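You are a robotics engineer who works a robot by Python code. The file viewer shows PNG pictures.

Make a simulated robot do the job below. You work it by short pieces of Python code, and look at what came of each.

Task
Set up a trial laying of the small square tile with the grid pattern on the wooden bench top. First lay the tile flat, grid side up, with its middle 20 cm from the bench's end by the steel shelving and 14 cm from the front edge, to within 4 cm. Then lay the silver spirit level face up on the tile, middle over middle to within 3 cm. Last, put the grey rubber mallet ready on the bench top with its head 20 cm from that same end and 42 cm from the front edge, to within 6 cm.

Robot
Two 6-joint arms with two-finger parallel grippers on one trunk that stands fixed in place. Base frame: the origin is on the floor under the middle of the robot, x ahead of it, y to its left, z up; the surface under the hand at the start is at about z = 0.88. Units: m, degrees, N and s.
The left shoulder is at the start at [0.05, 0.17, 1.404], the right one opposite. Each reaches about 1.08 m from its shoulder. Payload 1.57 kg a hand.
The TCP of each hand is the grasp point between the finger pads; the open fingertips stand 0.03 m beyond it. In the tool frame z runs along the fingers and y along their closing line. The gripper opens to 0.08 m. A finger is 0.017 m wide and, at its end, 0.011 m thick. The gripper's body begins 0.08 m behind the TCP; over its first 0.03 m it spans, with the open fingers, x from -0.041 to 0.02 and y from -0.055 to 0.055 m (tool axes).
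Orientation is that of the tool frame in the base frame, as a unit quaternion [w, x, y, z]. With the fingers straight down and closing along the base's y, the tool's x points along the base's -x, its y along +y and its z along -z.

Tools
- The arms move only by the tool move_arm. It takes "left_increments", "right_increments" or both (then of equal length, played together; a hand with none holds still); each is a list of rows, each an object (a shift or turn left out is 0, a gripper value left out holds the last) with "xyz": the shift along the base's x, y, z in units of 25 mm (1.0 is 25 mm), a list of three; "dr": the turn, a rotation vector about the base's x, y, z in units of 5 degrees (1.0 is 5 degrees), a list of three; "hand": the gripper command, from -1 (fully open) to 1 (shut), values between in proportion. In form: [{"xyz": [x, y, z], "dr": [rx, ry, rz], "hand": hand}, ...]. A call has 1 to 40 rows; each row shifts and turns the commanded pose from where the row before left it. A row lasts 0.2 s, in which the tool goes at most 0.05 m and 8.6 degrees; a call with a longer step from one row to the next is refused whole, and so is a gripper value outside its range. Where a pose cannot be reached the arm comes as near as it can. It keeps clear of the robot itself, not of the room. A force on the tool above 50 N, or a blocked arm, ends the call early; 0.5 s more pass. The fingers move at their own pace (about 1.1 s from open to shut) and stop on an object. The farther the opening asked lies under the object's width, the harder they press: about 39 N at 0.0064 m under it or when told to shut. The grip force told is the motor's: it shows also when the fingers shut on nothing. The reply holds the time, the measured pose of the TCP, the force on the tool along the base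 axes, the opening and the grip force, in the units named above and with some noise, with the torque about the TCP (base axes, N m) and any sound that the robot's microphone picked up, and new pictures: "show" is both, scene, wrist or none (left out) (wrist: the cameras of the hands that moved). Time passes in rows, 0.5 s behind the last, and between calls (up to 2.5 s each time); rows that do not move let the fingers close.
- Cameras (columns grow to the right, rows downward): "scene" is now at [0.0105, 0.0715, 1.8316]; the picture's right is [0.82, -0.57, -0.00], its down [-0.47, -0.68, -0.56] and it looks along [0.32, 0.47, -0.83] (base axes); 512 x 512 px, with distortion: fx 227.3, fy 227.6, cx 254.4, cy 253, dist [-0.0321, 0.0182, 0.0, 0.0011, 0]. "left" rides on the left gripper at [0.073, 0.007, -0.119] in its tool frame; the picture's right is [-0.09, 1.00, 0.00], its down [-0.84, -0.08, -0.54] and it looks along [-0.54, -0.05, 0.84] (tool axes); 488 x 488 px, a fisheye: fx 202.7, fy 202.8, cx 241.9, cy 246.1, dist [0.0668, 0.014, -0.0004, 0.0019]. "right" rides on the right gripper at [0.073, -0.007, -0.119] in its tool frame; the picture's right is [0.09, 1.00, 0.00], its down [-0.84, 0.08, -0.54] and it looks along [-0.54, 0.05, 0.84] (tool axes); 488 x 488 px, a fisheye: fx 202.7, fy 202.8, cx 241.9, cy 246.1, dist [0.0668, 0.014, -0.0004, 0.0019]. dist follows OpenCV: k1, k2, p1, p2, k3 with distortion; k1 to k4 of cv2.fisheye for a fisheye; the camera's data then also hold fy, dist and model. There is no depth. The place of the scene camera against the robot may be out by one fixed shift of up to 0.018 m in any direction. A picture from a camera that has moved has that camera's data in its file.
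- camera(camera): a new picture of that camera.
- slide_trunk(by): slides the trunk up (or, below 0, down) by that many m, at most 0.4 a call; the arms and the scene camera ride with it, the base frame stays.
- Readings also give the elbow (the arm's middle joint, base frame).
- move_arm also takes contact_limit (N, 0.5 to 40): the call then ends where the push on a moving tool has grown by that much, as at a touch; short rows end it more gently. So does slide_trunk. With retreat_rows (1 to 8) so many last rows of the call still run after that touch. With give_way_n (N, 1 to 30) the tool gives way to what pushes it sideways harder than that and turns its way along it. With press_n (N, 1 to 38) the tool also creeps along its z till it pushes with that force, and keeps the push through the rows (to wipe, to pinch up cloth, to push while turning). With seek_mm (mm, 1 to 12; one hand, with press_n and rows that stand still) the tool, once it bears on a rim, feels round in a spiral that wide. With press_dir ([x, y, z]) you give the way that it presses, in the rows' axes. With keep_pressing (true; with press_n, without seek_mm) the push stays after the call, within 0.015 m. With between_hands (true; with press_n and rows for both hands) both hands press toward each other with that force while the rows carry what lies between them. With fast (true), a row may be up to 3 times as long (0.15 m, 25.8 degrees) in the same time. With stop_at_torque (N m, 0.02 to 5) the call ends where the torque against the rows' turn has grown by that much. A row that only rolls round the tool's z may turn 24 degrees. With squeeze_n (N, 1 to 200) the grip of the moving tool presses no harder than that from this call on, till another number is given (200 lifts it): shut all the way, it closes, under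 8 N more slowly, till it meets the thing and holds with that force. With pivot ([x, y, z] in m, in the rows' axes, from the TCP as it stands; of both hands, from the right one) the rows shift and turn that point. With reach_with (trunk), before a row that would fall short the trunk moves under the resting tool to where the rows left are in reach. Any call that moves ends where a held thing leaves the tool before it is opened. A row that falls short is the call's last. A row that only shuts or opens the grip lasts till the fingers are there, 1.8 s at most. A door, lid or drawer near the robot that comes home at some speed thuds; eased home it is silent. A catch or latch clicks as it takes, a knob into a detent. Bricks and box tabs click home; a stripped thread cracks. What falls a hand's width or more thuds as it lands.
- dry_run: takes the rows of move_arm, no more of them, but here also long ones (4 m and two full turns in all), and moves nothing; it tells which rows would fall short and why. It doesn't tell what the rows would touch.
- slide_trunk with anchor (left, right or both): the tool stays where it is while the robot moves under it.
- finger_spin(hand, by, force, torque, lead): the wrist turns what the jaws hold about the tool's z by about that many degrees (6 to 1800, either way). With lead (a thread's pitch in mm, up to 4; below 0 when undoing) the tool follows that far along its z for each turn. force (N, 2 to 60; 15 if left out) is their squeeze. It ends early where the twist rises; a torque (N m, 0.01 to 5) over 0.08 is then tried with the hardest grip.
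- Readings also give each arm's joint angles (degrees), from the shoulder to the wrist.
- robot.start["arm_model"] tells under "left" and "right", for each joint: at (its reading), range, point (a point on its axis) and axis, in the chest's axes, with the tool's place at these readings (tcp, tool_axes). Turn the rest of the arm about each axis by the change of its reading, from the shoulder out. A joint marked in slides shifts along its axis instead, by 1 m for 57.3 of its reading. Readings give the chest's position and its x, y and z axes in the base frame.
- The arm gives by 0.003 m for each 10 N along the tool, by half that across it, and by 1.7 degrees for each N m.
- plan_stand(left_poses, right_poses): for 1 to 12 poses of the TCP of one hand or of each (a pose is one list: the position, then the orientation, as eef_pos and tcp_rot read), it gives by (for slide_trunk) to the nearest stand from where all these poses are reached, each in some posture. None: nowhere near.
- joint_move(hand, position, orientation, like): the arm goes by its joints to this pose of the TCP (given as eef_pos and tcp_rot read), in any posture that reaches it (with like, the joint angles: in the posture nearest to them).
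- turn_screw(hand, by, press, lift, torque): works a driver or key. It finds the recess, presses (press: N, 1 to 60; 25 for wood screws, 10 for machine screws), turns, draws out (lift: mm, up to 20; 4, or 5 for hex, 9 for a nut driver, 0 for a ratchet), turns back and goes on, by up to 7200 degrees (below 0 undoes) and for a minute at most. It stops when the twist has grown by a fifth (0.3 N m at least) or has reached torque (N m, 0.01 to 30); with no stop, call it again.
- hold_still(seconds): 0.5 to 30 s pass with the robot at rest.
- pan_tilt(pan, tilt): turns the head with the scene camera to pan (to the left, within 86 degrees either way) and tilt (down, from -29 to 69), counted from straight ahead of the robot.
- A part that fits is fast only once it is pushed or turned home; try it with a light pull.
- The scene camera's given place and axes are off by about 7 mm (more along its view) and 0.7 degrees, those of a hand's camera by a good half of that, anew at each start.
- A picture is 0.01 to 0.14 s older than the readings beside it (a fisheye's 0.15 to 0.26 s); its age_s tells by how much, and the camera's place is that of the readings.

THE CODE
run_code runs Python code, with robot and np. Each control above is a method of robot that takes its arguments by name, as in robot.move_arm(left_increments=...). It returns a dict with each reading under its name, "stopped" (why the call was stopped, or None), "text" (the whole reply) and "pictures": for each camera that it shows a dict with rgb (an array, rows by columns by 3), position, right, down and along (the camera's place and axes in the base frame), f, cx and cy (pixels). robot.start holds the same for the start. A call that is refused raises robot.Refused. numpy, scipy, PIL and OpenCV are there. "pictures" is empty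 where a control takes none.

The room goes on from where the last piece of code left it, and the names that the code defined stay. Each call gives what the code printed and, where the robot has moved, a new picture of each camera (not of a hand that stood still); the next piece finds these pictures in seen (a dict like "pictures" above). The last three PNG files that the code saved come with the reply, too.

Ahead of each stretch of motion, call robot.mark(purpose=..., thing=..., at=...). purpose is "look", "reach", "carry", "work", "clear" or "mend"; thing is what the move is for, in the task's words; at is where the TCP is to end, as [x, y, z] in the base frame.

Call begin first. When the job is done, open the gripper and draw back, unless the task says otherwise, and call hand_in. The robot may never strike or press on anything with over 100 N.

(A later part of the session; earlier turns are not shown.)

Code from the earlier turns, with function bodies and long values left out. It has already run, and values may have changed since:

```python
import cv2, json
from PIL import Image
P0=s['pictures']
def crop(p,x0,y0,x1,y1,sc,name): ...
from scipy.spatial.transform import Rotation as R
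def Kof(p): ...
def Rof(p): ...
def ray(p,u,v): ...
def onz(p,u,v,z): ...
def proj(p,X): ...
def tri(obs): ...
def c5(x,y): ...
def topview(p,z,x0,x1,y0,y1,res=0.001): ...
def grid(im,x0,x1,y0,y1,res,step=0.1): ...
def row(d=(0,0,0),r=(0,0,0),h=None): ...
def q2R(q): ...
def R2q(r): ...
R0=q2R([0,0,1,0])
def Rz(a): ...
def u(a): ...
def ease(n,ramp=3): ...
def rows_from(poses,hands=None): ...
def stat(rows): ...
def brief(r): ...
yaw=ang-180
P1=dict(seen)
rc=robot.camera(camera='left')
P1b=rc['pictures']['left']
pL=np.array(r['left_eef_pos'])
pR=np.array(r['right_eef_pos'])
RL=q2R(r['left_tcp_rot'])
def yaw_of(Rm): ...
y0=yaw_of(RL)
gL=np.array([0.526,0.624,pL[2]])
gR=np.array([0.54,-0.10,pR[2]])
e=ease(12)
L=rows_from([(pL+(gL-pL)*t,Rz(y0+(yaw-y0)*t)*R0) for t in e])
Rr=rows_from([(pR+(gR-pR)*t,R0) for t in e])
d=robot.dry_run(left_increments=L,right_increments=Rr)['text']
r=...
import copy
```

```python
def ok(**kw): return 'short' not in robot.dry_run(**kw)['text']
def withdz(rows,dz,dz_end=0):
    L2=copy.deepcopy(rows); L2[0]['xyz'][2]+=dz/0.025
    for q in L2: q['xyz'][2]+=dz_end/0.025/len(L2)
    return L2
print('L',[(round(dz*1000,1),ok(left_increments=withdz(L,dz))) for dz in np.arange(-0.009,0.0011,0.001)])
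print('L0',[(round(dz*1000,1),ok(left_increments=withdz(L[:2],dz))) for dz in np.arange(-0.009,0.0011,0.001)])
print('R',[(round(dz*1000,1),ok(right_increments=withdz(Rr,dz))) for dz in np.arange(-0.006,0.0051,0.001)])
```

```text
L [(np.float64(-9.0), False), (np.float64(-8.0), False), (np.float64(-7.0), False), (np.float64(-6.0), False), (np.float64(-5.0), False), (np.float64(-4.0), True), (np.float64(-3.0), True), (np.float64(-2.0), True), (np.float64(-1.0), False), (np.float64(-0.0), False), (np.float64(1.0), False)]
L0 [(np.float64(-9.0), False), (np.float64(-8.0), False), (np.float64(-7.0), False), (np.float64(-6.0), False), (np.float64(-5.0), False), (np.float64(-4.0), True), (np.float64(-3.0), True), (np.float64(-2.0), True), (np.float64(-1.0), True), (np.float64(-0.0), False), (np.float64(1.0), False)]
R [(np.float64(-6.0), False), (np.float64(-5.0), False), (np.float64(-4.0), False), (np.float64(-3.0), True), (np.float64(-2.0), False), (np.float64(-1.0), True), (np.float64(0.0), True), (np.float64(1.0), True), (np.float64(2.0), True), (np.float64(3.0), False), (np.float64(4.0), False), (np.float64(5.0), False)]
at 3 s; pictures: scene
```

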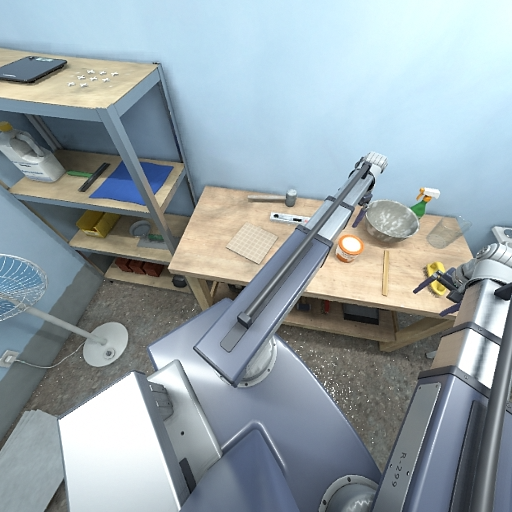

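```python
def tune(rows,key='left_increments',span=0.006):
    dzs=np.arange(-span,span+1e-6,0.0005)
    best=None
    for de in [0,-0.001,0.001,-0.002,0.002]:
        g=[dz for dz in dzs if ok(**{key:withdz(rows,dz,de)})]
        if g and (best is None or len(g)>len(best[0])): best=(g,de)
        if len(g)>=6: break
    if best is None:
        print('no band',robot.dry_run(**{key:rows})['text']); return None
    g,de=best; dz=g[len(g)//2]
    print('band mm',np.round(np.array(g)*1000,1),'slope',de)
    return withdz(rows,dz,de)
L2=withdz(L,-0.003)
if ok(left_increments=L2,right_increments=Rr):
    r=robot.move_arm(left_increments=L2,right_increments=Rr); brief(r)
```

```text
stopped None
time_s 5.4
left_eef_pos [0.5794, 0.5303, 1.183]
left_tcp_rot [0.0, 0.146, 0.989, 0.0]
left_ft_force [-0.3, 0.0, 0.8]
left_wrist_torque [0.01, 0.02, 0.0]
left_grip_width 0.0799
left_finger_force 0.1
left_joint angles [34.3, 0.0, 6.1, 7.6, 0.0, -89.9, -51.1]
right_eef_pos [0.5602, -0.079, 1.1838]
chest position [0.0009, 0.001, 1.4026]
  > left hand out of reach, approached as far as the arm can: row 8 (row 8: the arm can't take that pose from this posture; short by 0.022 m and 1.0 degrees)
  > left joints allow a turn about the tool's z of: [120.0, -220.0]
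  > right joints allow a turn about the tool's z of: [160.0, -180.0]
at 5 s; pictures: scene, right, left
```

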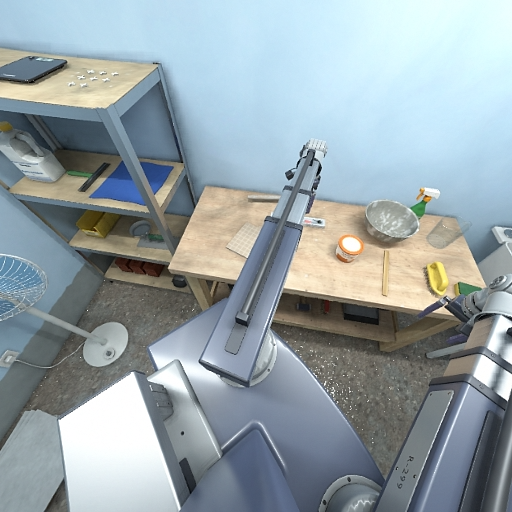

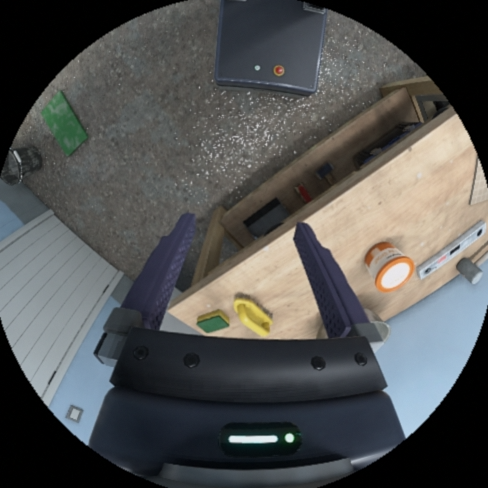

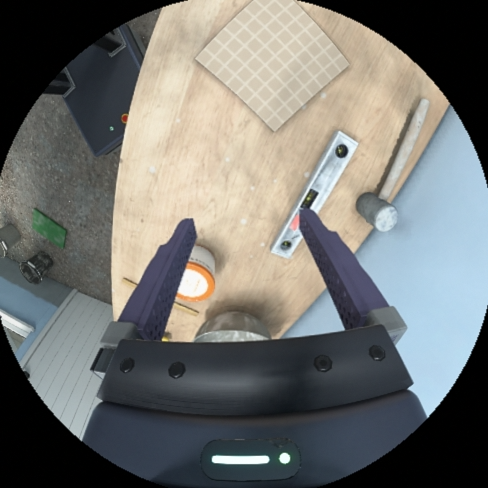

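```python
P2=dict(seen); r2=r
print(r['text'])
tiny=[row((-0.005,0.01,0)),row((-0.005,0.01,0))]
print('L',[(round(float(dz)*1000,1)) for dz in np.arange(-0.009,0.0091,0.0005) if ok(left_increments=withdz(tiny,dz))])
print('R',[(round(float(dz)*1000,1)) for dz in np.arange(-0.009,0.0091,0.0005) if ok(right_increments=withdz(tiny,dz))])
for z in [1.176,1.178,1.18,1.182,1.184,1.186,1.188, 0.9,0.91,0.912,0.92,0.93,0.95,0.982]:
    print(z,robot.plan_stand(left_poses=[[0.55,0.62,z,0,0,1,0]])['text'])
Image.fromarray(grid(topview(P2['left'],0.88,0.15,1.0,0.3,1.1,0.0008),0.15,1.0,0.3,1.1,0.0008)).save('a.png')
crop(P2['left'],320,80,460,260,6,'b.png')
```

```text
time_s: 5.4
left_eef_pos: [0.5794, 0.5303, 1.183]
left_tcp_rot: [0.0, 0.146, 0.989, 0.0]
left_ft_force: [-0.3, 0.0, 0.8]
left_wrist_torque: [0.01, 0.02, 0.0]
left_grip_width: 0.0799
left_finger_force: 0.1
left_joint angles: [34.3, 0.0, 6.1, 7.6, 0.0, -89.9, -51.1]
left_elbow: [0.4963, 0.4765, 1.4041]
left hand out of reach, approached as far as the arm can: row 8 (row 8: the arm can't take that pose from this posture; short by 0.022 m and 1.0 degrees)
right_eef_pos: [0.5602, -0.079, 1.1838]
right_tcp_rot: [-0.001, 0.0, 1.0, -0.001]
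right_ft_force: [0.2, -0.1, 0.3]
right_wrist_torque: [-0.01, -0.02, 0.01]
right_grip_width: 0.0799
right_finger_force: 0.0
right_joint angles: [-10.0, 0.0, 2.6, 4.1, 0.0, -90.0, 10.0]
right_elbow: [0.4609, -0.0982, 1.4028]
left joints allow a turn about the tool's z of: [120.0, -220.0]
right joints allow a turn about the tool's z of: [160.0, -180.0]
trunk travel left (down, up): [-0.909, 0.061]
chest position: [0.0009, 0.001, 1.4026]
chest axes: [[1.0, 0.0, -0.0003], [0.0, 1.0, -0.0006], [0.0003, 0.0006, 1.0]]
head pan, tilt: [55.4, 55.6]
L [-1.5, -1.0, -0.5, 0.0, 0.5, 1.0, 1.5, 2.0, 2.5]
R [-2.0, -1.5, -1.0, -0.5, 0.0, 0.5, 1.0, 1.5, 2.0]
1.176 by: None
1.178 by: None
1.18 by: None
1.182 by: 0.0
1.184 by: 0.0
1.186 by: None
1.188 by: None
0.9 by: None
0.91 by: None
0.912 by: None
0.92 by: None
0.93 by: None
0.95 by: None
0.982 by: -0.2
at 5 s; pictures: scene, a.png, b.png
```

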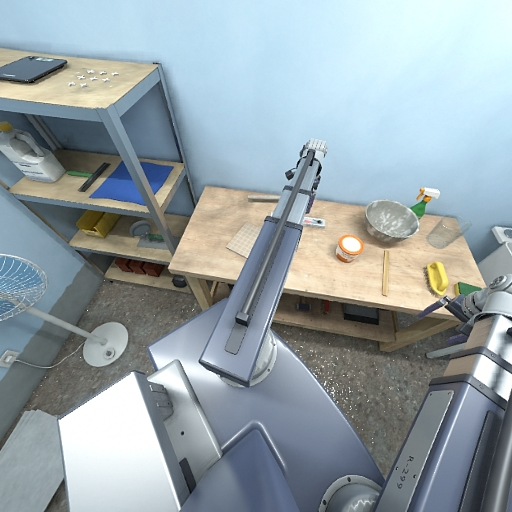

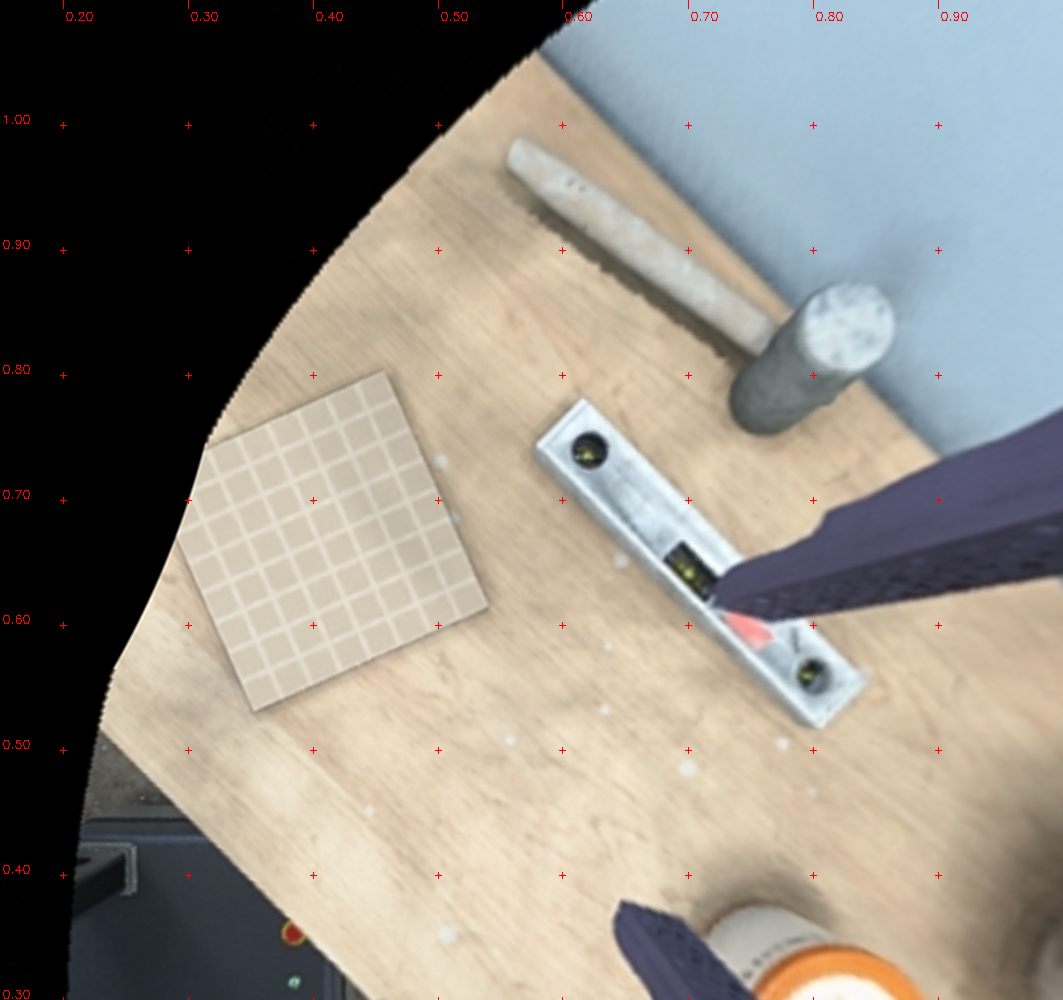

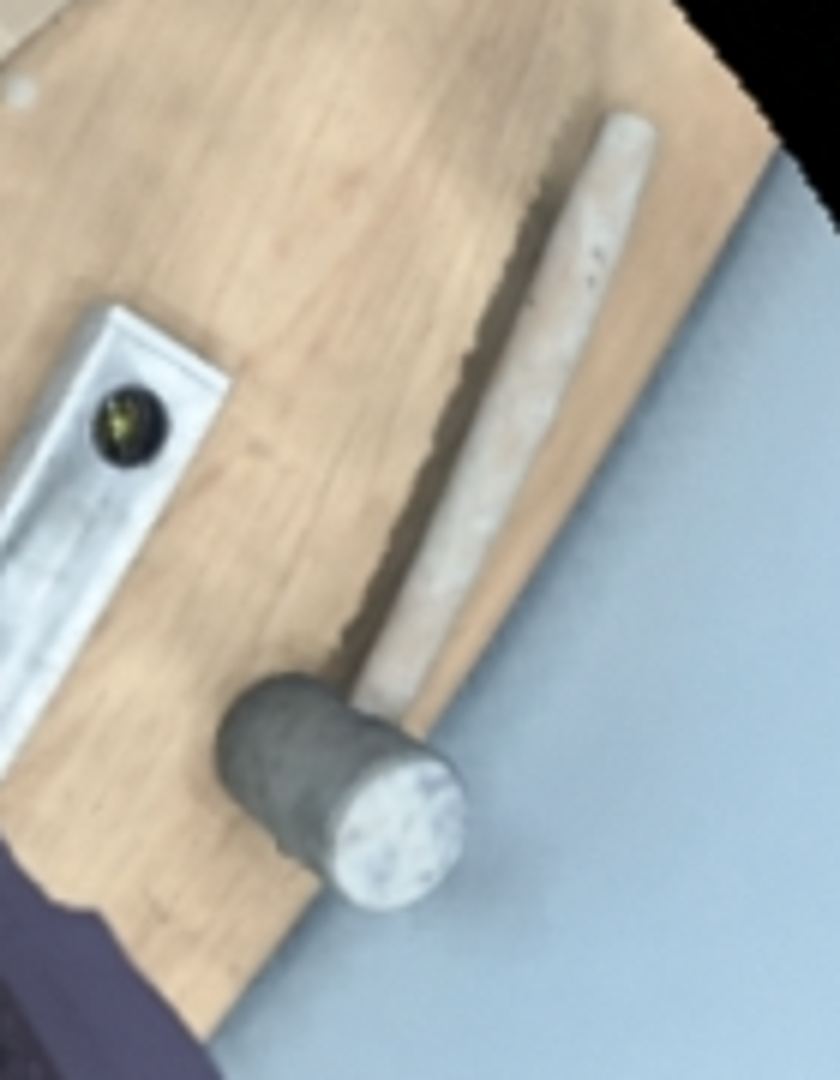

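```python
from scipy.optimize import least_squares
from scipy import ndimage as ndi
P2b=robot.camera(camera='left')['pictures']['left']
def match(pa,pb,z,pts,half=0.025,res=0.0007):
    out=[]
    for (x,y) in pts:
        A=topview(pa,z,x-half,x+half,y-half,y+half,res); m=0.014
        B=topview(pb,z,x-half-m,x+half+m,y-half-m,y+half+m,res)
        f=lambda I:(lambda g:ndi.gaussian_filter(g,2)-ndi.gaussian_filter(g,10))(I[...,2].astype(np.float32))
        M=cv2.matchTemplate(f(B),f(A),cv2.TM_CCOEFF_NORMED); j,i=np.unravel_index(M.argmax(),M.shape)
        if M.max()<0.7 or min(i,j)<1 or i>=M.shape[1]-1 or j>=M.shape[0]-1: continue
        di=0.5*(M[j,i-1]-M[j,i+1])/(M[j,i-1]-2*M[j,i]+M[j,i+1]); dj=0.5*(M[j-1,i]-M[j+1,i])/(M[j-1,i]-2*M[j,i]+M[j+1,i])
        dx=(i+di)*res-m; dy=m-(j+dj)*res
        out.append((proj(pa,[x,y,z])[0],proj(pb,[x+dx,y+dy,z])[0],(x,y,dx,dy,M.max())))
    return out
spots=[(0.504,0.353),(0.696,0.488),(0.772,0.508),(0.63,0.535),(0.553,0.51),(0.442,0.453),(0.632,0.586),(0.598,0.261),(0.908,0.642),(0.5,0.45),(0.58,0.42),(0.64,0.4),(0.47,0.52),(0.54,0.3),(0.66,0.2),(0.85,0.7)]
M01=match(P1b,P0['left'],0.884,spots); M12=match(P1b,P2b,0.884,spots)
for m in M01: print('01',np.round(m[2],4))
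for m in M12: print('12',np.round(m[2],4))
def corr(p,w,t=(0,0,0)):
    q=dict(p); Rm=Rof(p); q['position']=np.array(p['position'])+Rm@np.array(t); Rm=Rm@R.from_rotvec(w).as_matrix()
    q['right'],q['down'],q['along']=Rm.T; return q
def res(x):
    o=[]
    for M,pb in [(M01,P0['left']),(M12,P2b)]:
        a,b=corr(P1b,x[1:4],x[4:7]),corr(pb,x[1:4],x[4:7])
        for ua,ub,_ in M: o+=list((onz(a,*ua,x[0])-onz(b,*ub,x[0]))[:2]/0.001)
    return np.r_[o,x[1:4]/0.005,x[4:7]/0.003]
f=least_squares(res,[0.884,0,0,0,0,0,0],loss='soft_l1',x_scale=0.001); print(f.x,np.round(f.fun,1),np.sqrt(np.diag(np.linalg.inv(f.jac.T@f.jac))))
crop(P2b,160,190,340,280,6,'a.png')
```

```text
01 [0.696  0.488  0.0008 0.003  0.9862]
01 [0.63   0.535  0.0005 0.0033 0.9736]
01 [0.598  0.261  0.0005 0.0018 0.963 ]
01 [0.908  0.642  0.0011 0.0034 0.9449]
01 [0.58   0.42   0.0006 0.0027 0.9647]
01 [0.64   0.4    0.0006 0.0027 0.8645]
01 [0.54   0.3    0.0005 0.0022 0.9238]
01 [0.66   0.2    0.0008 0.0016 0.9386]
01 [0.85   0.7    0.0005 0.0034 0.9286]
12 [ 0.504   0.353   0.0025 -0.0003  0.9804]
12 [ 0.696   0.488   0.0032 -0.0012  0.9819]
12 [ 0.772   0.508   0.0029 -0.0023  0.8091]
12 [ 0.63    0.535   0.0032 -0.001   0.9634]
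12 [ 0.553   0.51    0.0033 -0.0007  0.9501]
12 [ 0.442   0.453   0.0029 -0.      0.9702]
12 [ 0.632   0.586   0.0036 -0.0011  0.9669]
12 [ 0.598   0.261   0.0021 -0.0002  0.97  ]
12 [ 0.5     0.45    0.0026 -0.0003  0.9276]
12 [ 0.58    0.42    0.0029 -0.0005  0.9263]
12 [ 0.47    0.52    0.0032 -0.0007  0.9129]
12 [ 0.54    0.3     0.0025 -0.0002  0.9284]
12 [ 0.66    0.2     0.0023 -0.0007  0.9134]
[ 0.8904 -0.0008 -0.0038 -0.0016  0.0005  0.0045  0.0007] [-2.7 -0.5 -2.5 -0.6 -2.3 -0.3 -2.8 -0.4 -2.6 -0.5 -2.5 -0.6 -2.5 -0.5
 -2.5 -0.3 -2.4 -0.2 -1.  -0.6 -1.9 -0.1 -1.6  0.9 -1.7 -0.5 -1.7 -0.7
 -1.2 -1.1 -2.  -0.5 -0.8 -0.4 -1.  -0.8 -1.5 -0.6 -1.5 -0.7 -1.1 -0.5
 -1.2  0.2 -0.2 -0.8 -0.3  0.2  1.5  0.2] [0.0054 0.0031 0.0025 0.003  0.003  0.0065 0.0031]
at 5 s; pictures: a.png
```

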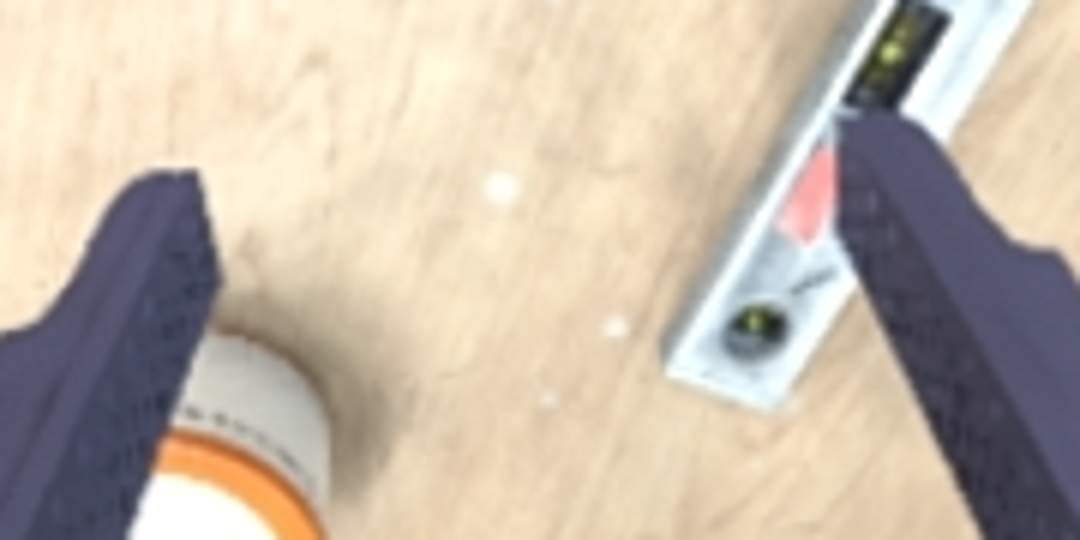

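```python
def cur(r): return np.array(r['left_eef_pos']),q2R(r['left_tcp_rot'])
def band(key='left_increments',tiny=[row((-0.002,0.002,0))]):
    return [(round(float(dz)*1000,1)) for dz in np.arange(-0.007,0.0071,0.0005) if ok(**{key:withdz(tiny,dz)})]
pL,RL=cur(r); y0=yaw_of(RL); yaw=-21.2
gL=np.array([0.524,0.618,pL[2]])
L=rows_from([(pL+(gL-pL)*t,Rz(y0+(yaw-y0)*t)*R0) for t in ease(7)]); stat(L)
L=tune(L)
r=robot.move_arm(left_increments=L); brief(r); print(band())
```

```text
7 rows; max step 0.0246982354524999 max turn 1.0487749644197568
band mm [-0.5  0.   0.5  1.   1.5  2.   2.5] slope 0.002
stopped None
time_s 7.3
left_eef_pos [0.5248, 0.6192, 1.1822]
left_tcp_rot [0.0, 0.181, 0.983, -0.003]
left_ft_force [-0.4, 0.0, -0.5]
left_wrist_torque [0.01, 0.0, -0.02]
left_grip_width 0.0799
left_finger_force 0.2
left_joint angles [43.4, 0.0, 6.6, 8.0, 0.2, -90.2, -64.3]
right_eef_pos [0.5602, -0.0788, 1.1838]
chest position [0.0009, 0.0011, 1.4026]
  > left joints allow a turn about the tool's z of: [100.0, -230.0]
[-4.0, -3.5, -3.0, -2.5, -2.0, -1.5, -1.0, -0.5, -0.0, 0.5, 1.0]
at 7 s; pictures: scene, left
```

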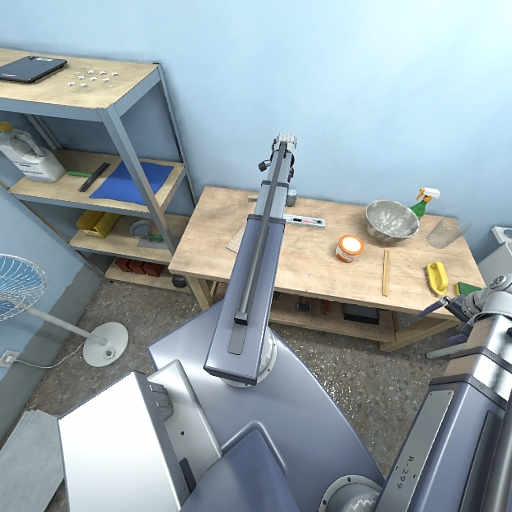

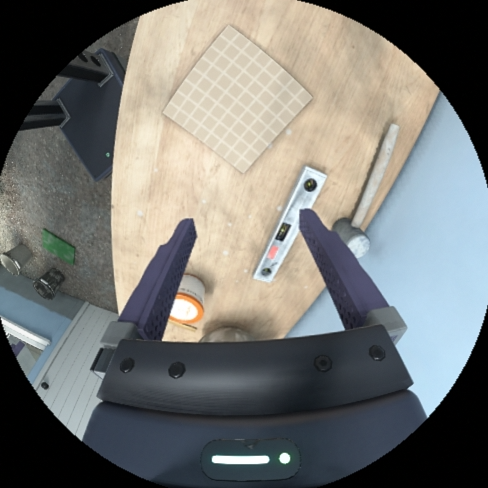

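```python
P3=dict(seen); r3=r
robot.mark(purpose='reach',thing='small square tile with the grid pattern',at=[0.524,0.618,0.916])
r=robot.slide_trunk(by=-0.245); brief(r); print(band())
P4=robot.camera(camera='left')['pictures']['left']
def toolpts(r,pts):
    p,Rm=cur(r); return p+Rm.apply(pts)
im=grid(topview(P4,0.891,0.35,0.7,0.45,0.8,0.0004),0.35,0.7,0.45,0.8,0.0004,0.05)
for sgn in (1,-1):
    q=toolpts(r,[[0.0085,sgn*0.04,0.03],[0.0085,sgn*0.051,0.03],[-0.0085,sgn*0.051,0.03],[-0.0085,sgn*0.04,0.03]])
    cv2.polylines(im,[np.int32(np.c_[(q[:,0]-0.35)/0.0004,(0.8-q[:,1])/0.0004])],True,(0,255,0),1)
Image.fromarray(im).save('a.png')
Image.fromarray(grid(topview(P3['left'],0.891,0.15,1.0,0.3,1.1,0.0008),0.15,1.0,0.3,1.1,0.0008)).save('b.png')
```

```text
stopped None
time_s 10.7
left_eef_pos [0.5261, 0.6181, 0.9369]
left_tcp_rot [0.0, 0.181, 0.983, -0.003]
left_ft_force [0.1, 0.4, 0.4]
left_wrist_torque [0.0, 0.05, 0.0]
left_grip_width 0.0799
left_finger_force 0.0
left_joint angles [43.4, 0.0, 6.5, 8.0, 0.1, -90.2, -64.3]
right_eef_pos [0.5601, -0.0793, 0.938]
chest position [-0.0001, 0.0007, 1.1592]
[-2.5, -2.0, -1.5, -1.0, -0.5, -0.0, 0.5, 1.0, 1.5, 2.0]
at 11 s; pictures: scene, right, left, a.png, b.png
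```

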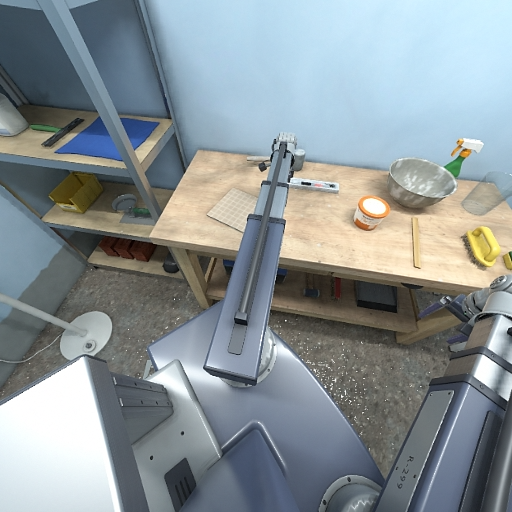

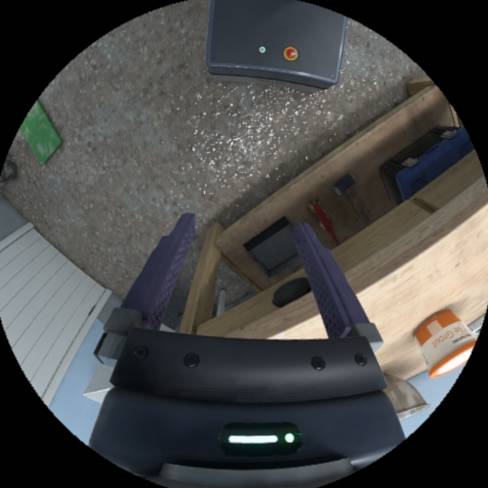

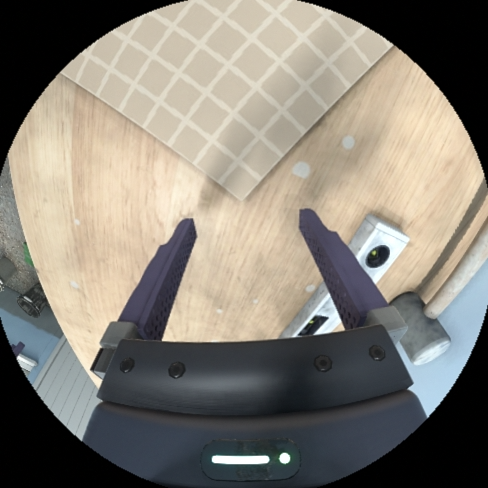

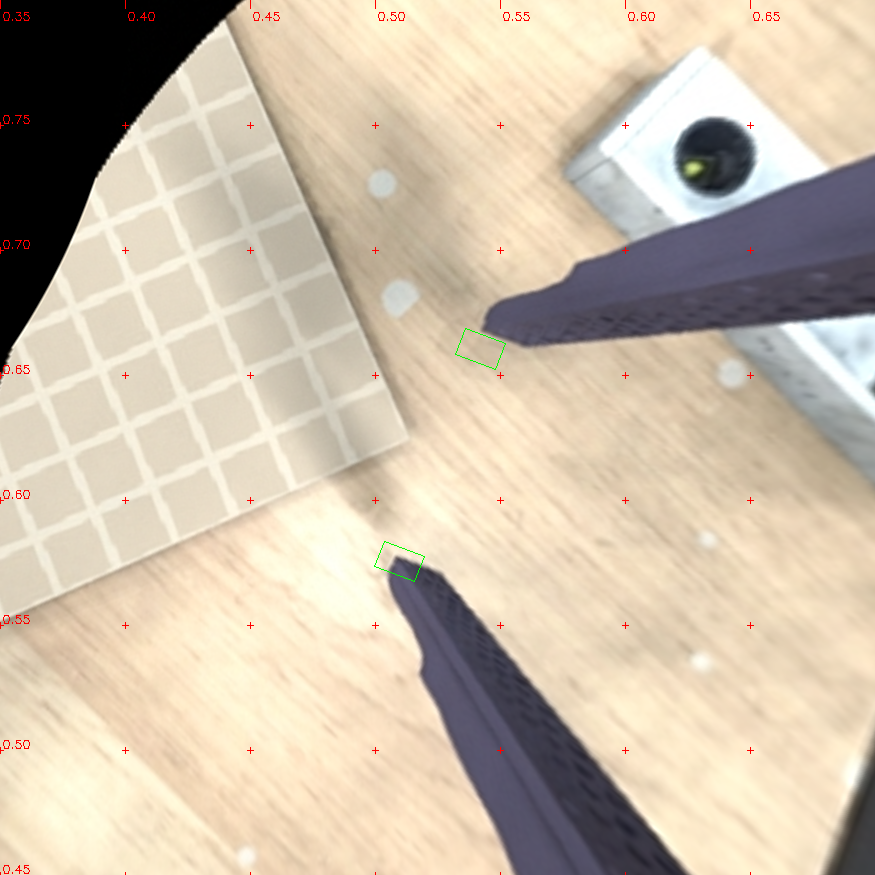

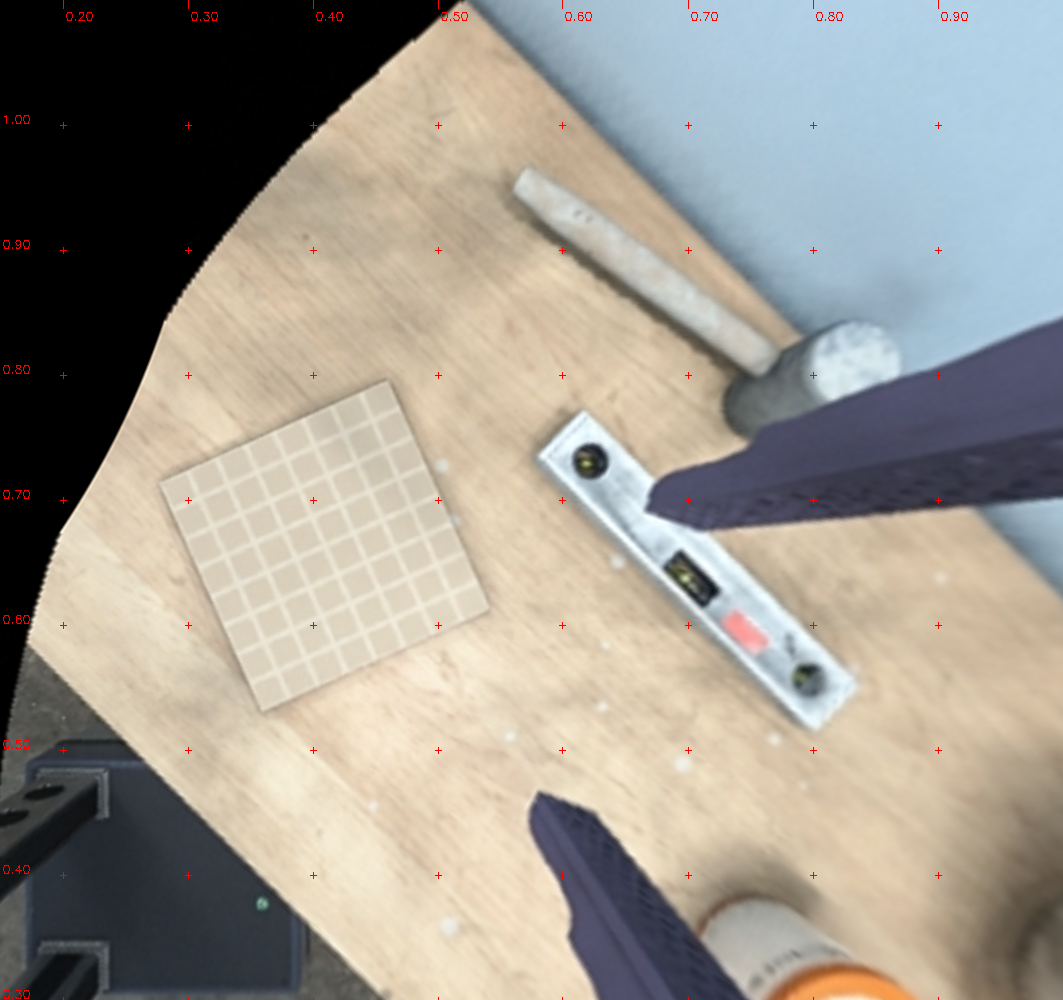

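```python
print(r['text'])
P4s=dict(seen)
P4b=robot.camera(camera='left')['pictures']['left']; S4=robot.camera(camera='scene')['pictures']['scene']
ims=[grid(topview(p,0.885,-0.1,1.0,0.3,1.3,0.0016),-0.1,1.0,0.3,1.3,0.0016) for p in (P0['scene'],S4)]
Image.fromarray(np.hstack(ims)).save('a.png')
ims=[grid(topview(p,0.885,0.3,0.9,0.45,1.0,0.0009),0.3,0.9,0.45,1.0,0.0009) for p in (P3['left'],P4b)]
Image.fromarray(np.hstack(ims)).save('b.png')
print(np.abs(P4b['rgb'].astype(int)-P4['rgb']).mean())
```

```text
time_s: 10.7
left_eef_pos: [0.5261, 0.6181, 0.9369]
left_tcp_rot: [0.0, 0.181, 0.983, -0.003]
left_ft_force: [0.1, 0.4, 0.4]
left_wrist_torque: [0.0, 0.05, 0.0]
left_grip_width: 0.0799
left_finger_force: 0.0
left_joint angles: [43.4, 0.0, 6.5, 8.0, 0.1, -90.2, -64.3]
left_elbow: [0.4516, 0.5479, 1.1586]
right_eef_pos: [0.5601, -0.0793, 0.938]
right_tcp_rot: [-0.001, 0.0, 1.0, -0.001]
right_ft_force: [-0.4, -0.7, 0.0]
right_wrist_torque: [0.03, 0.0, -0.02]
right_grip_width: 0.0799
right_finger_force: 0.1
right_joint angles: [-10.0, 0.0, 2.6, 4.2, 0.0, -90.1, 10.0]
right_elbow: [0.4624, -0.0955, 1.1576]
trunk travel left (down, up): [-0.664, 0.306]
chest position: [-0.0001, 0.0007, 1.1592]
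chest axes: [[1.0, 0.0, -0.0003], [0.0, 1.0, -0.0008], [0.0003, 0.0008, 1.0]]
head pan, tilt: [55.4, 55.6]
14.517732968288094
at 11 s; pictures: a.png, b.png
```

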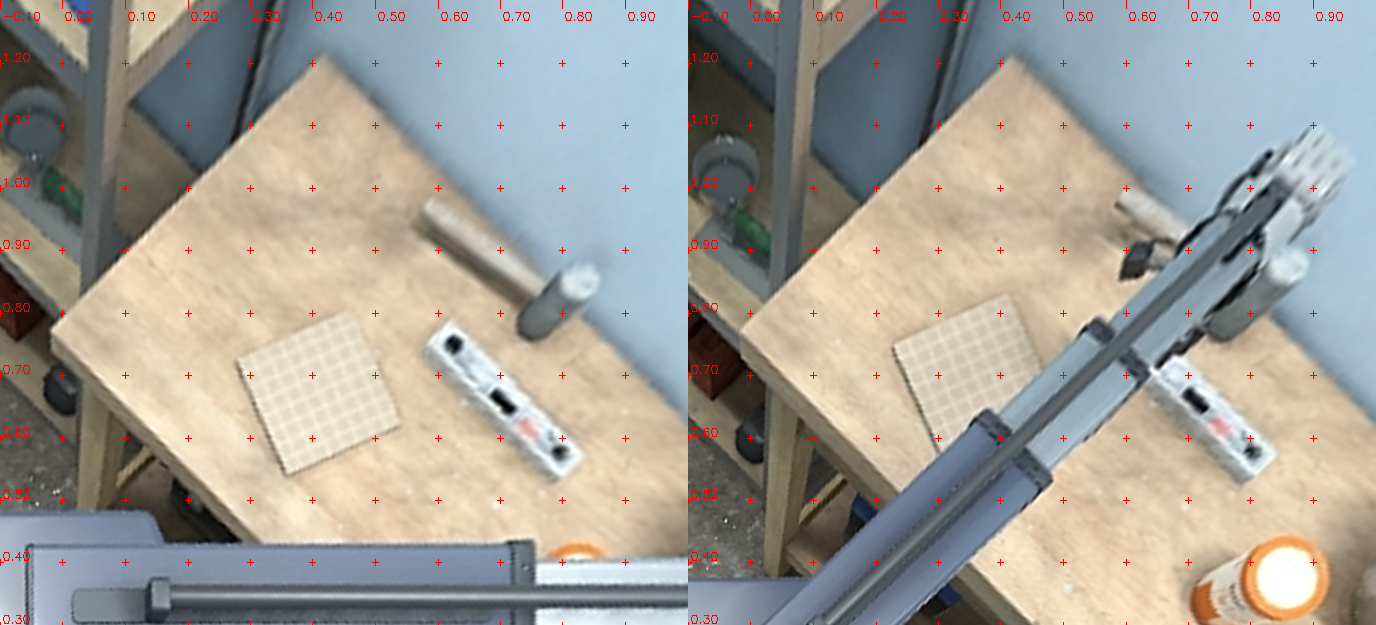

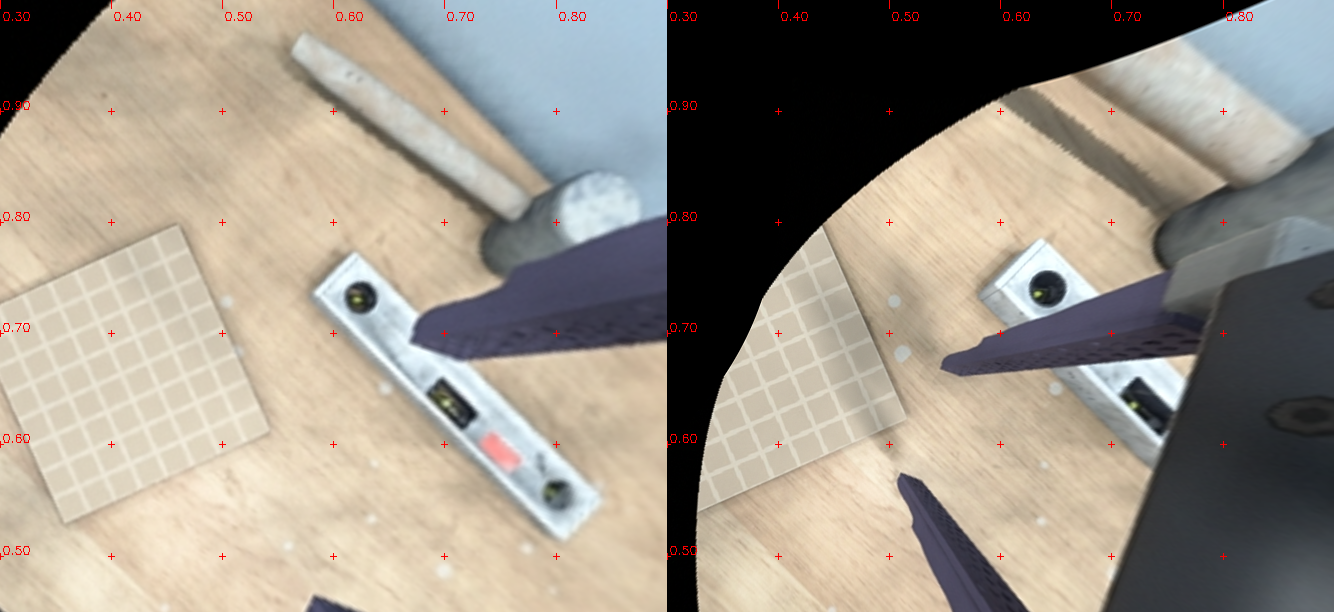

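```python
r=robot.hold_still(seconds=1.0); brief(r)
P5=robot.camera(camera='left')['pictures']['left']; S5=robot.camera(camera='scene')['pictures']['scene']
ims=[grid(topview(p,0.888,-0.1,0.9,0.3,1.3,0.0015),-0.1,0.9,0.3,1.3,0.0015) for p in (S5,P5)]
Image.fromarray(np.hstack(ims)).save('a.png')
Image.fromarray(grid(topview(P5,0.891,0.3,0.65,0.45,0.8,0.0004),0.3,0.65,0.45,0.8,0.0004,0.05)).save('b.png')
```

```text
stopped None
time_s 11.7
left_eef_pos [0.5261, 0.6181, 0.9369]
left_tcp_rot [0.0, 0.181, 0.983, -0.003]
left_ft_force [0.3, -0.5, -0.9]
left_wrist_torque [-0.02, -0.03, -0.01]
left_grip_width 0.0799
left_finger_force 0.1
left_joint angles [43.4, 0.0, 6.5, 8.0, 0.1, -90.2, -64.3]
right_eef_pos [0.5599, -0.0794, 0.938]
chest position [-0.0001, 0.0007, 1.1592]
at 12 s; pictures: scene, a.png, b.png
```

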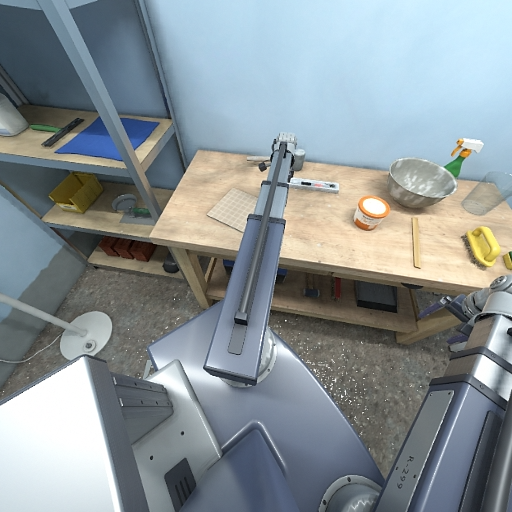

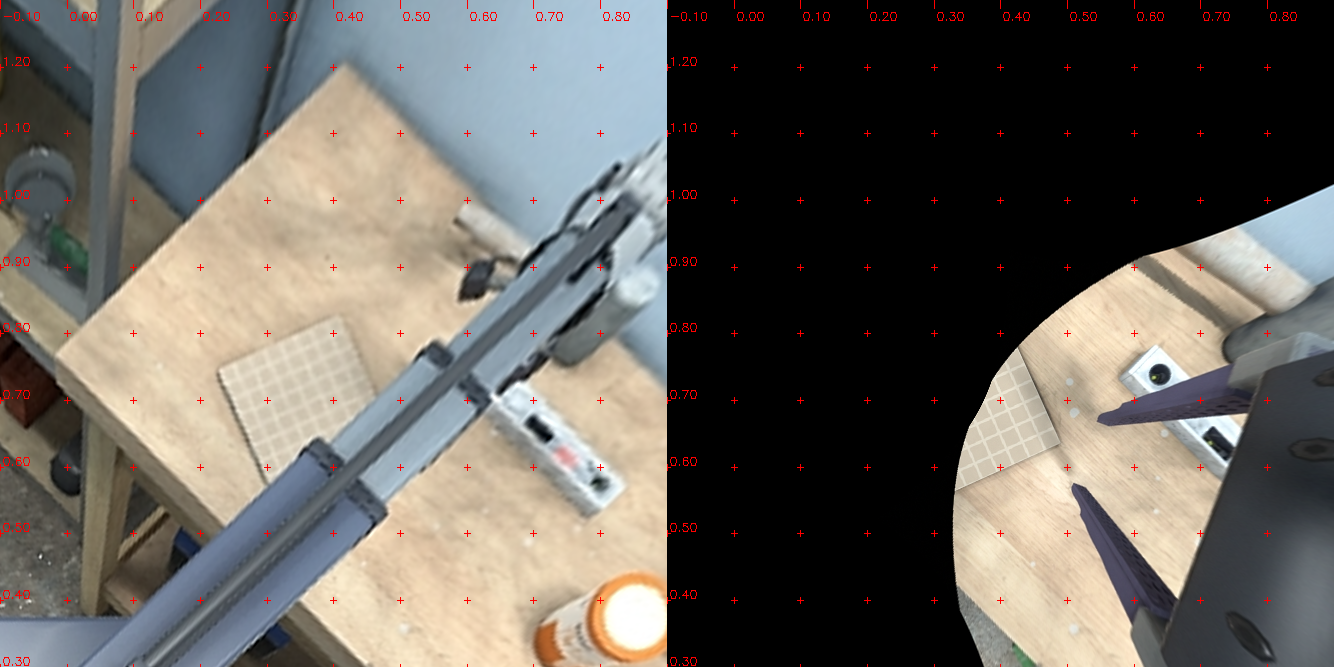

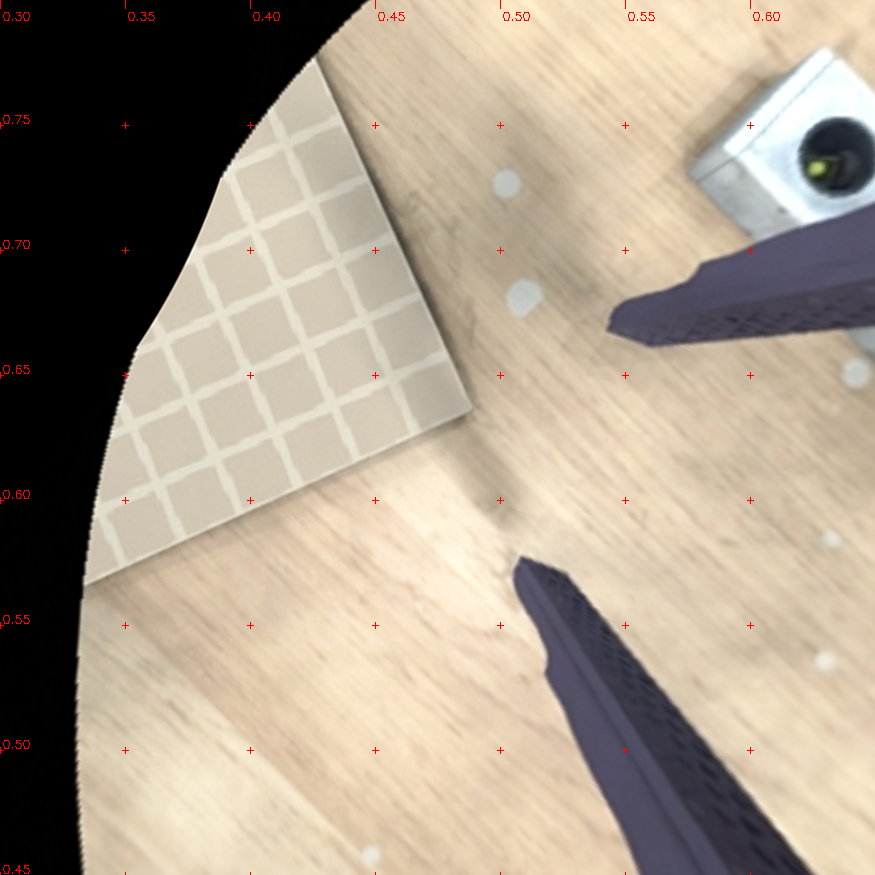

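```python
robot.mark(purpose='reach',thing='small square tile with the grid pattern',at=[0.459,0.648,0.916])
r=robot.slide_trunk(by=-0.030,contact_limit=3); brief(r); print(band())
```

```text
stopped the force on the tool changed by as much as was asked; the commanded pose is now the measured one
time_s 14.2
left_eef_pos [0.5244, 0.6188, 0.9103]
left_tcp_rot [-0.001, 0.181, 0.983, 0.001]
left_ft_force [1.0, 0.8, 4.4]
left_wrist_torque [0.15, -0.08, -0.01]
left_grip_width 0.0799
left_finger_force 0.0
left_joint angles [43.3, 0.0, 6.5, 8.0, 0.0, -90.0, -64.2]
right_eef_pos [0.5595, -0.0796, 0.9102]
chest position [-0.0003, -0.0001, 1.1316]
  > stopped: the force on the tool changed by as much as was asked; the commanded pose is now the measured one
[-2.5, -2.0, -1.5, -1.0, -0.5, -0.0, 0.5, 1.0, 1.5, 2.0]
at 14 s; pictures: scene, right, left
```

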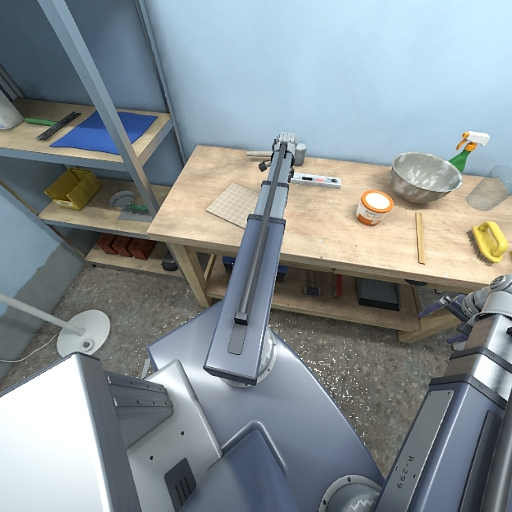

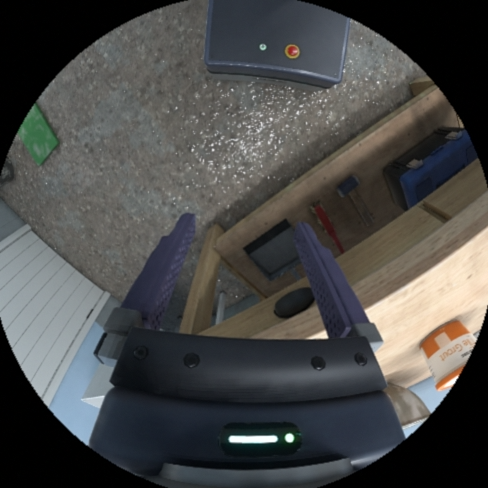

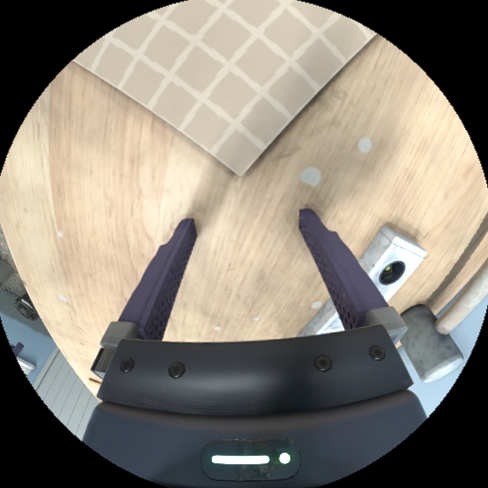

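```python
P6=dict(seen); r6=r
ZT=0.880
r=robot.slide_trunk(by=0.003); brief(r)
pL,RL=cur(r); y0=yaw_of(RL)
corner=np.array([0.4885,0.6365,0]); th0=158.8
C0=corner+0.1414*u(th0); C1=np.array([0.2235,0.7265,0])
N0=C0+0.053*u(th0); N1=C1+0.053*u(180)
ss=np.linspace(0,1,201)
def mk(p):
    th=th0+(180-th0)*(1-(1-ss)**p); d=np.array([u(a) for a in th]); N=np.r_[[np.zeros(3)],np.cumsum((d[1:]+d[:-1])/2,0)/200]; return th,N
from scipy.optimize import brentq
tgt=np.degrees(np.arctan2(*(N1-N0)[[1,0]]))
pw=brentq(lambda p:np.degrees(np.arctan2(*mk(p)[1][-1][[1,0]]))-tgt,1,4); th,N=mk(pw); N=N0+N*np.linalg.norm(N1-N0)/np.linalg.norm(N[-1])
TC=N-0.163*np.array([u(a) for a in th]); print(pw,TC[0],TC[-1])
app=np.linspace([pL[0],pL[1],0],TC[0],60)[:-1]
path=np.r_[app,TC]; yw=np.r_[np.linspace(y0,th0-180,60)[:-1],th-180]
arc=np.r_[0,np.cumsum(np.linalg.norm(np.diff(path,axis=0),axis=1))]
e=ease(22)*arc[-1]
poses=[(np.array([np.interp(t,arc,path[:,0]),np.interp(t,arc,path[:,1]),pL[2]]),Rz(np.interp(t,arc,yw))*R0) for t in e]
L=rows_from(poses); stat(L)
def tune(rows,key='left_increments',span=0.005):
    dzs=np.arange(-span,span+1e-6,0.0005)
    g=[dz for dz in dzs if ok(**{key:withdz(rows,dz)})]
    if not g: print('no band',robot.dry_run(**{key:rows})['text']); return None
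    print('band mm',np.round(np.array(g)*1000,1)); return withdz(rows,float(np.median(g)))
L=tune(L)
robot.mark(purpose='carry',thing='small square tile with the grid pattern',at=[float(v) for v in poses[-1][0]])
r=robot.move_arm(left_increments=L); brief(r); print(band())
```

```text
stopped None
time_s 14.9
left_eef_pos [0.5245, 0.6191, 0.9131]
left_tcp_rot [-0.001, 0.182, 0.983, -0.003]
left_ft_force [0.1, -0.5, 0.5]
left_wrist_torque [0.01, 0.02, -0.02]
left_grip_width 0.0799
left_finger_force 0.0
left_joint angles [43.4, 0.0, 6.6, 8.0, 0.1, -90.2, -64.3]
right_eef_pos [0.5606, -0.0772, 0.9131]
chest position [-0.0001, 0.0019, 1.134]
1.5845348594147897 [0.4592 0.6479 0.    ] [0.3335 0.7265 0.    ]
22 rows; max step 0.01169262509633992 max turn 2.2612611981722637
band mm [-3.  -1.5 -1.  -0.5 -0.   0.5  2.5]
stopped None
time_s 19.8
left_eef_pos [0.3345, 0.7266, 0.9129]
left_tcp_rot [0.001, 0.0, 1.0, 0.0]
left_ft_force [2.9, -0.4, 1.8]
left_wrist_torque [0.01, -0.07, 0.0]
left_grip_width 0.0799
left_finger_force 0.1
left_joint angles [63.0, 0.0, 5.8, 7.1, 0.1, -90.1, -62.9]
right_eef_pos [0.5608, -0.0782, 0.914]
chest position [-0.0001, 0.0019, 1.1345]
  > left joints allow a turn about the tool's z of: [110.0, -230.0]
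[-2.0, -1.5, -1.0, -0.5, -0.0, 0.5, 1.0, 1.5, 2.0, 2.5, 3.0]
at 20 s; pictures: scene, right, left
```

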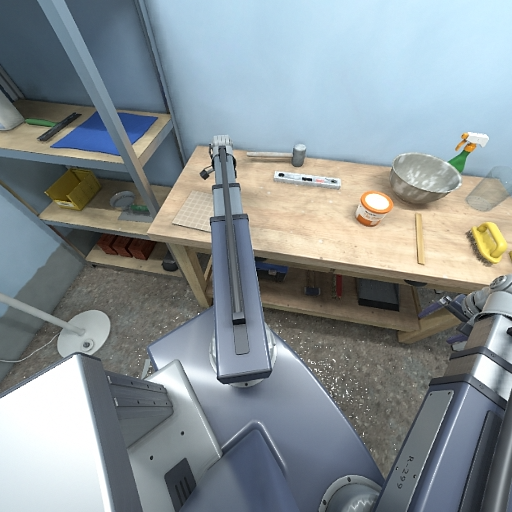

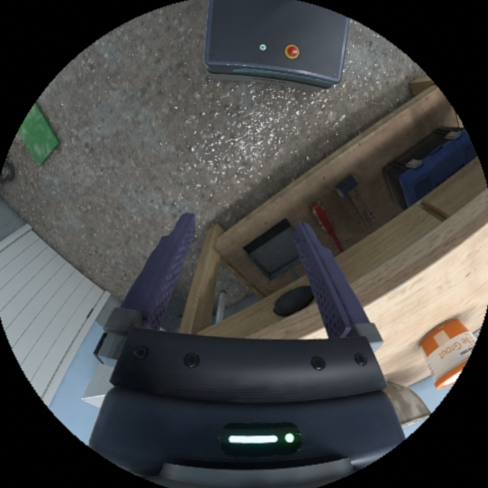

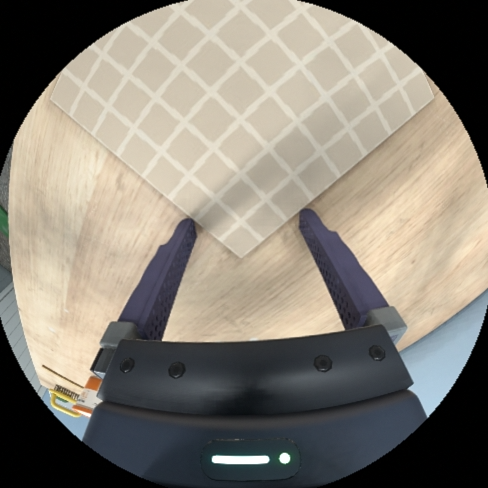

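```python
P7=dict(seen); r7=r
ims=[grid(topview(p,0.884,-0.1,0.6,0.45,1.15,0.001),-0.1,0.6,0.45,1.15,0.001) for p in (P7['scene'],P7['left'])]
Image.fromarray(np.hstack(ims)).save('a.png')
ims=[grid(topview(p,0.902,0.5,0.95,0.45,1.05,0.001),0.5,0.95,0.45,1.05,0.001,0.05) for p in (P7['scene'],P3['left'],P1b)]
Image.fromarray(np.hstack(ims)).save('b.png')
crop(P7['scene'],235,130,355,200,10,'c.png')
```

```text
at 20 s; pictures: a.png, b.png, c.png
```

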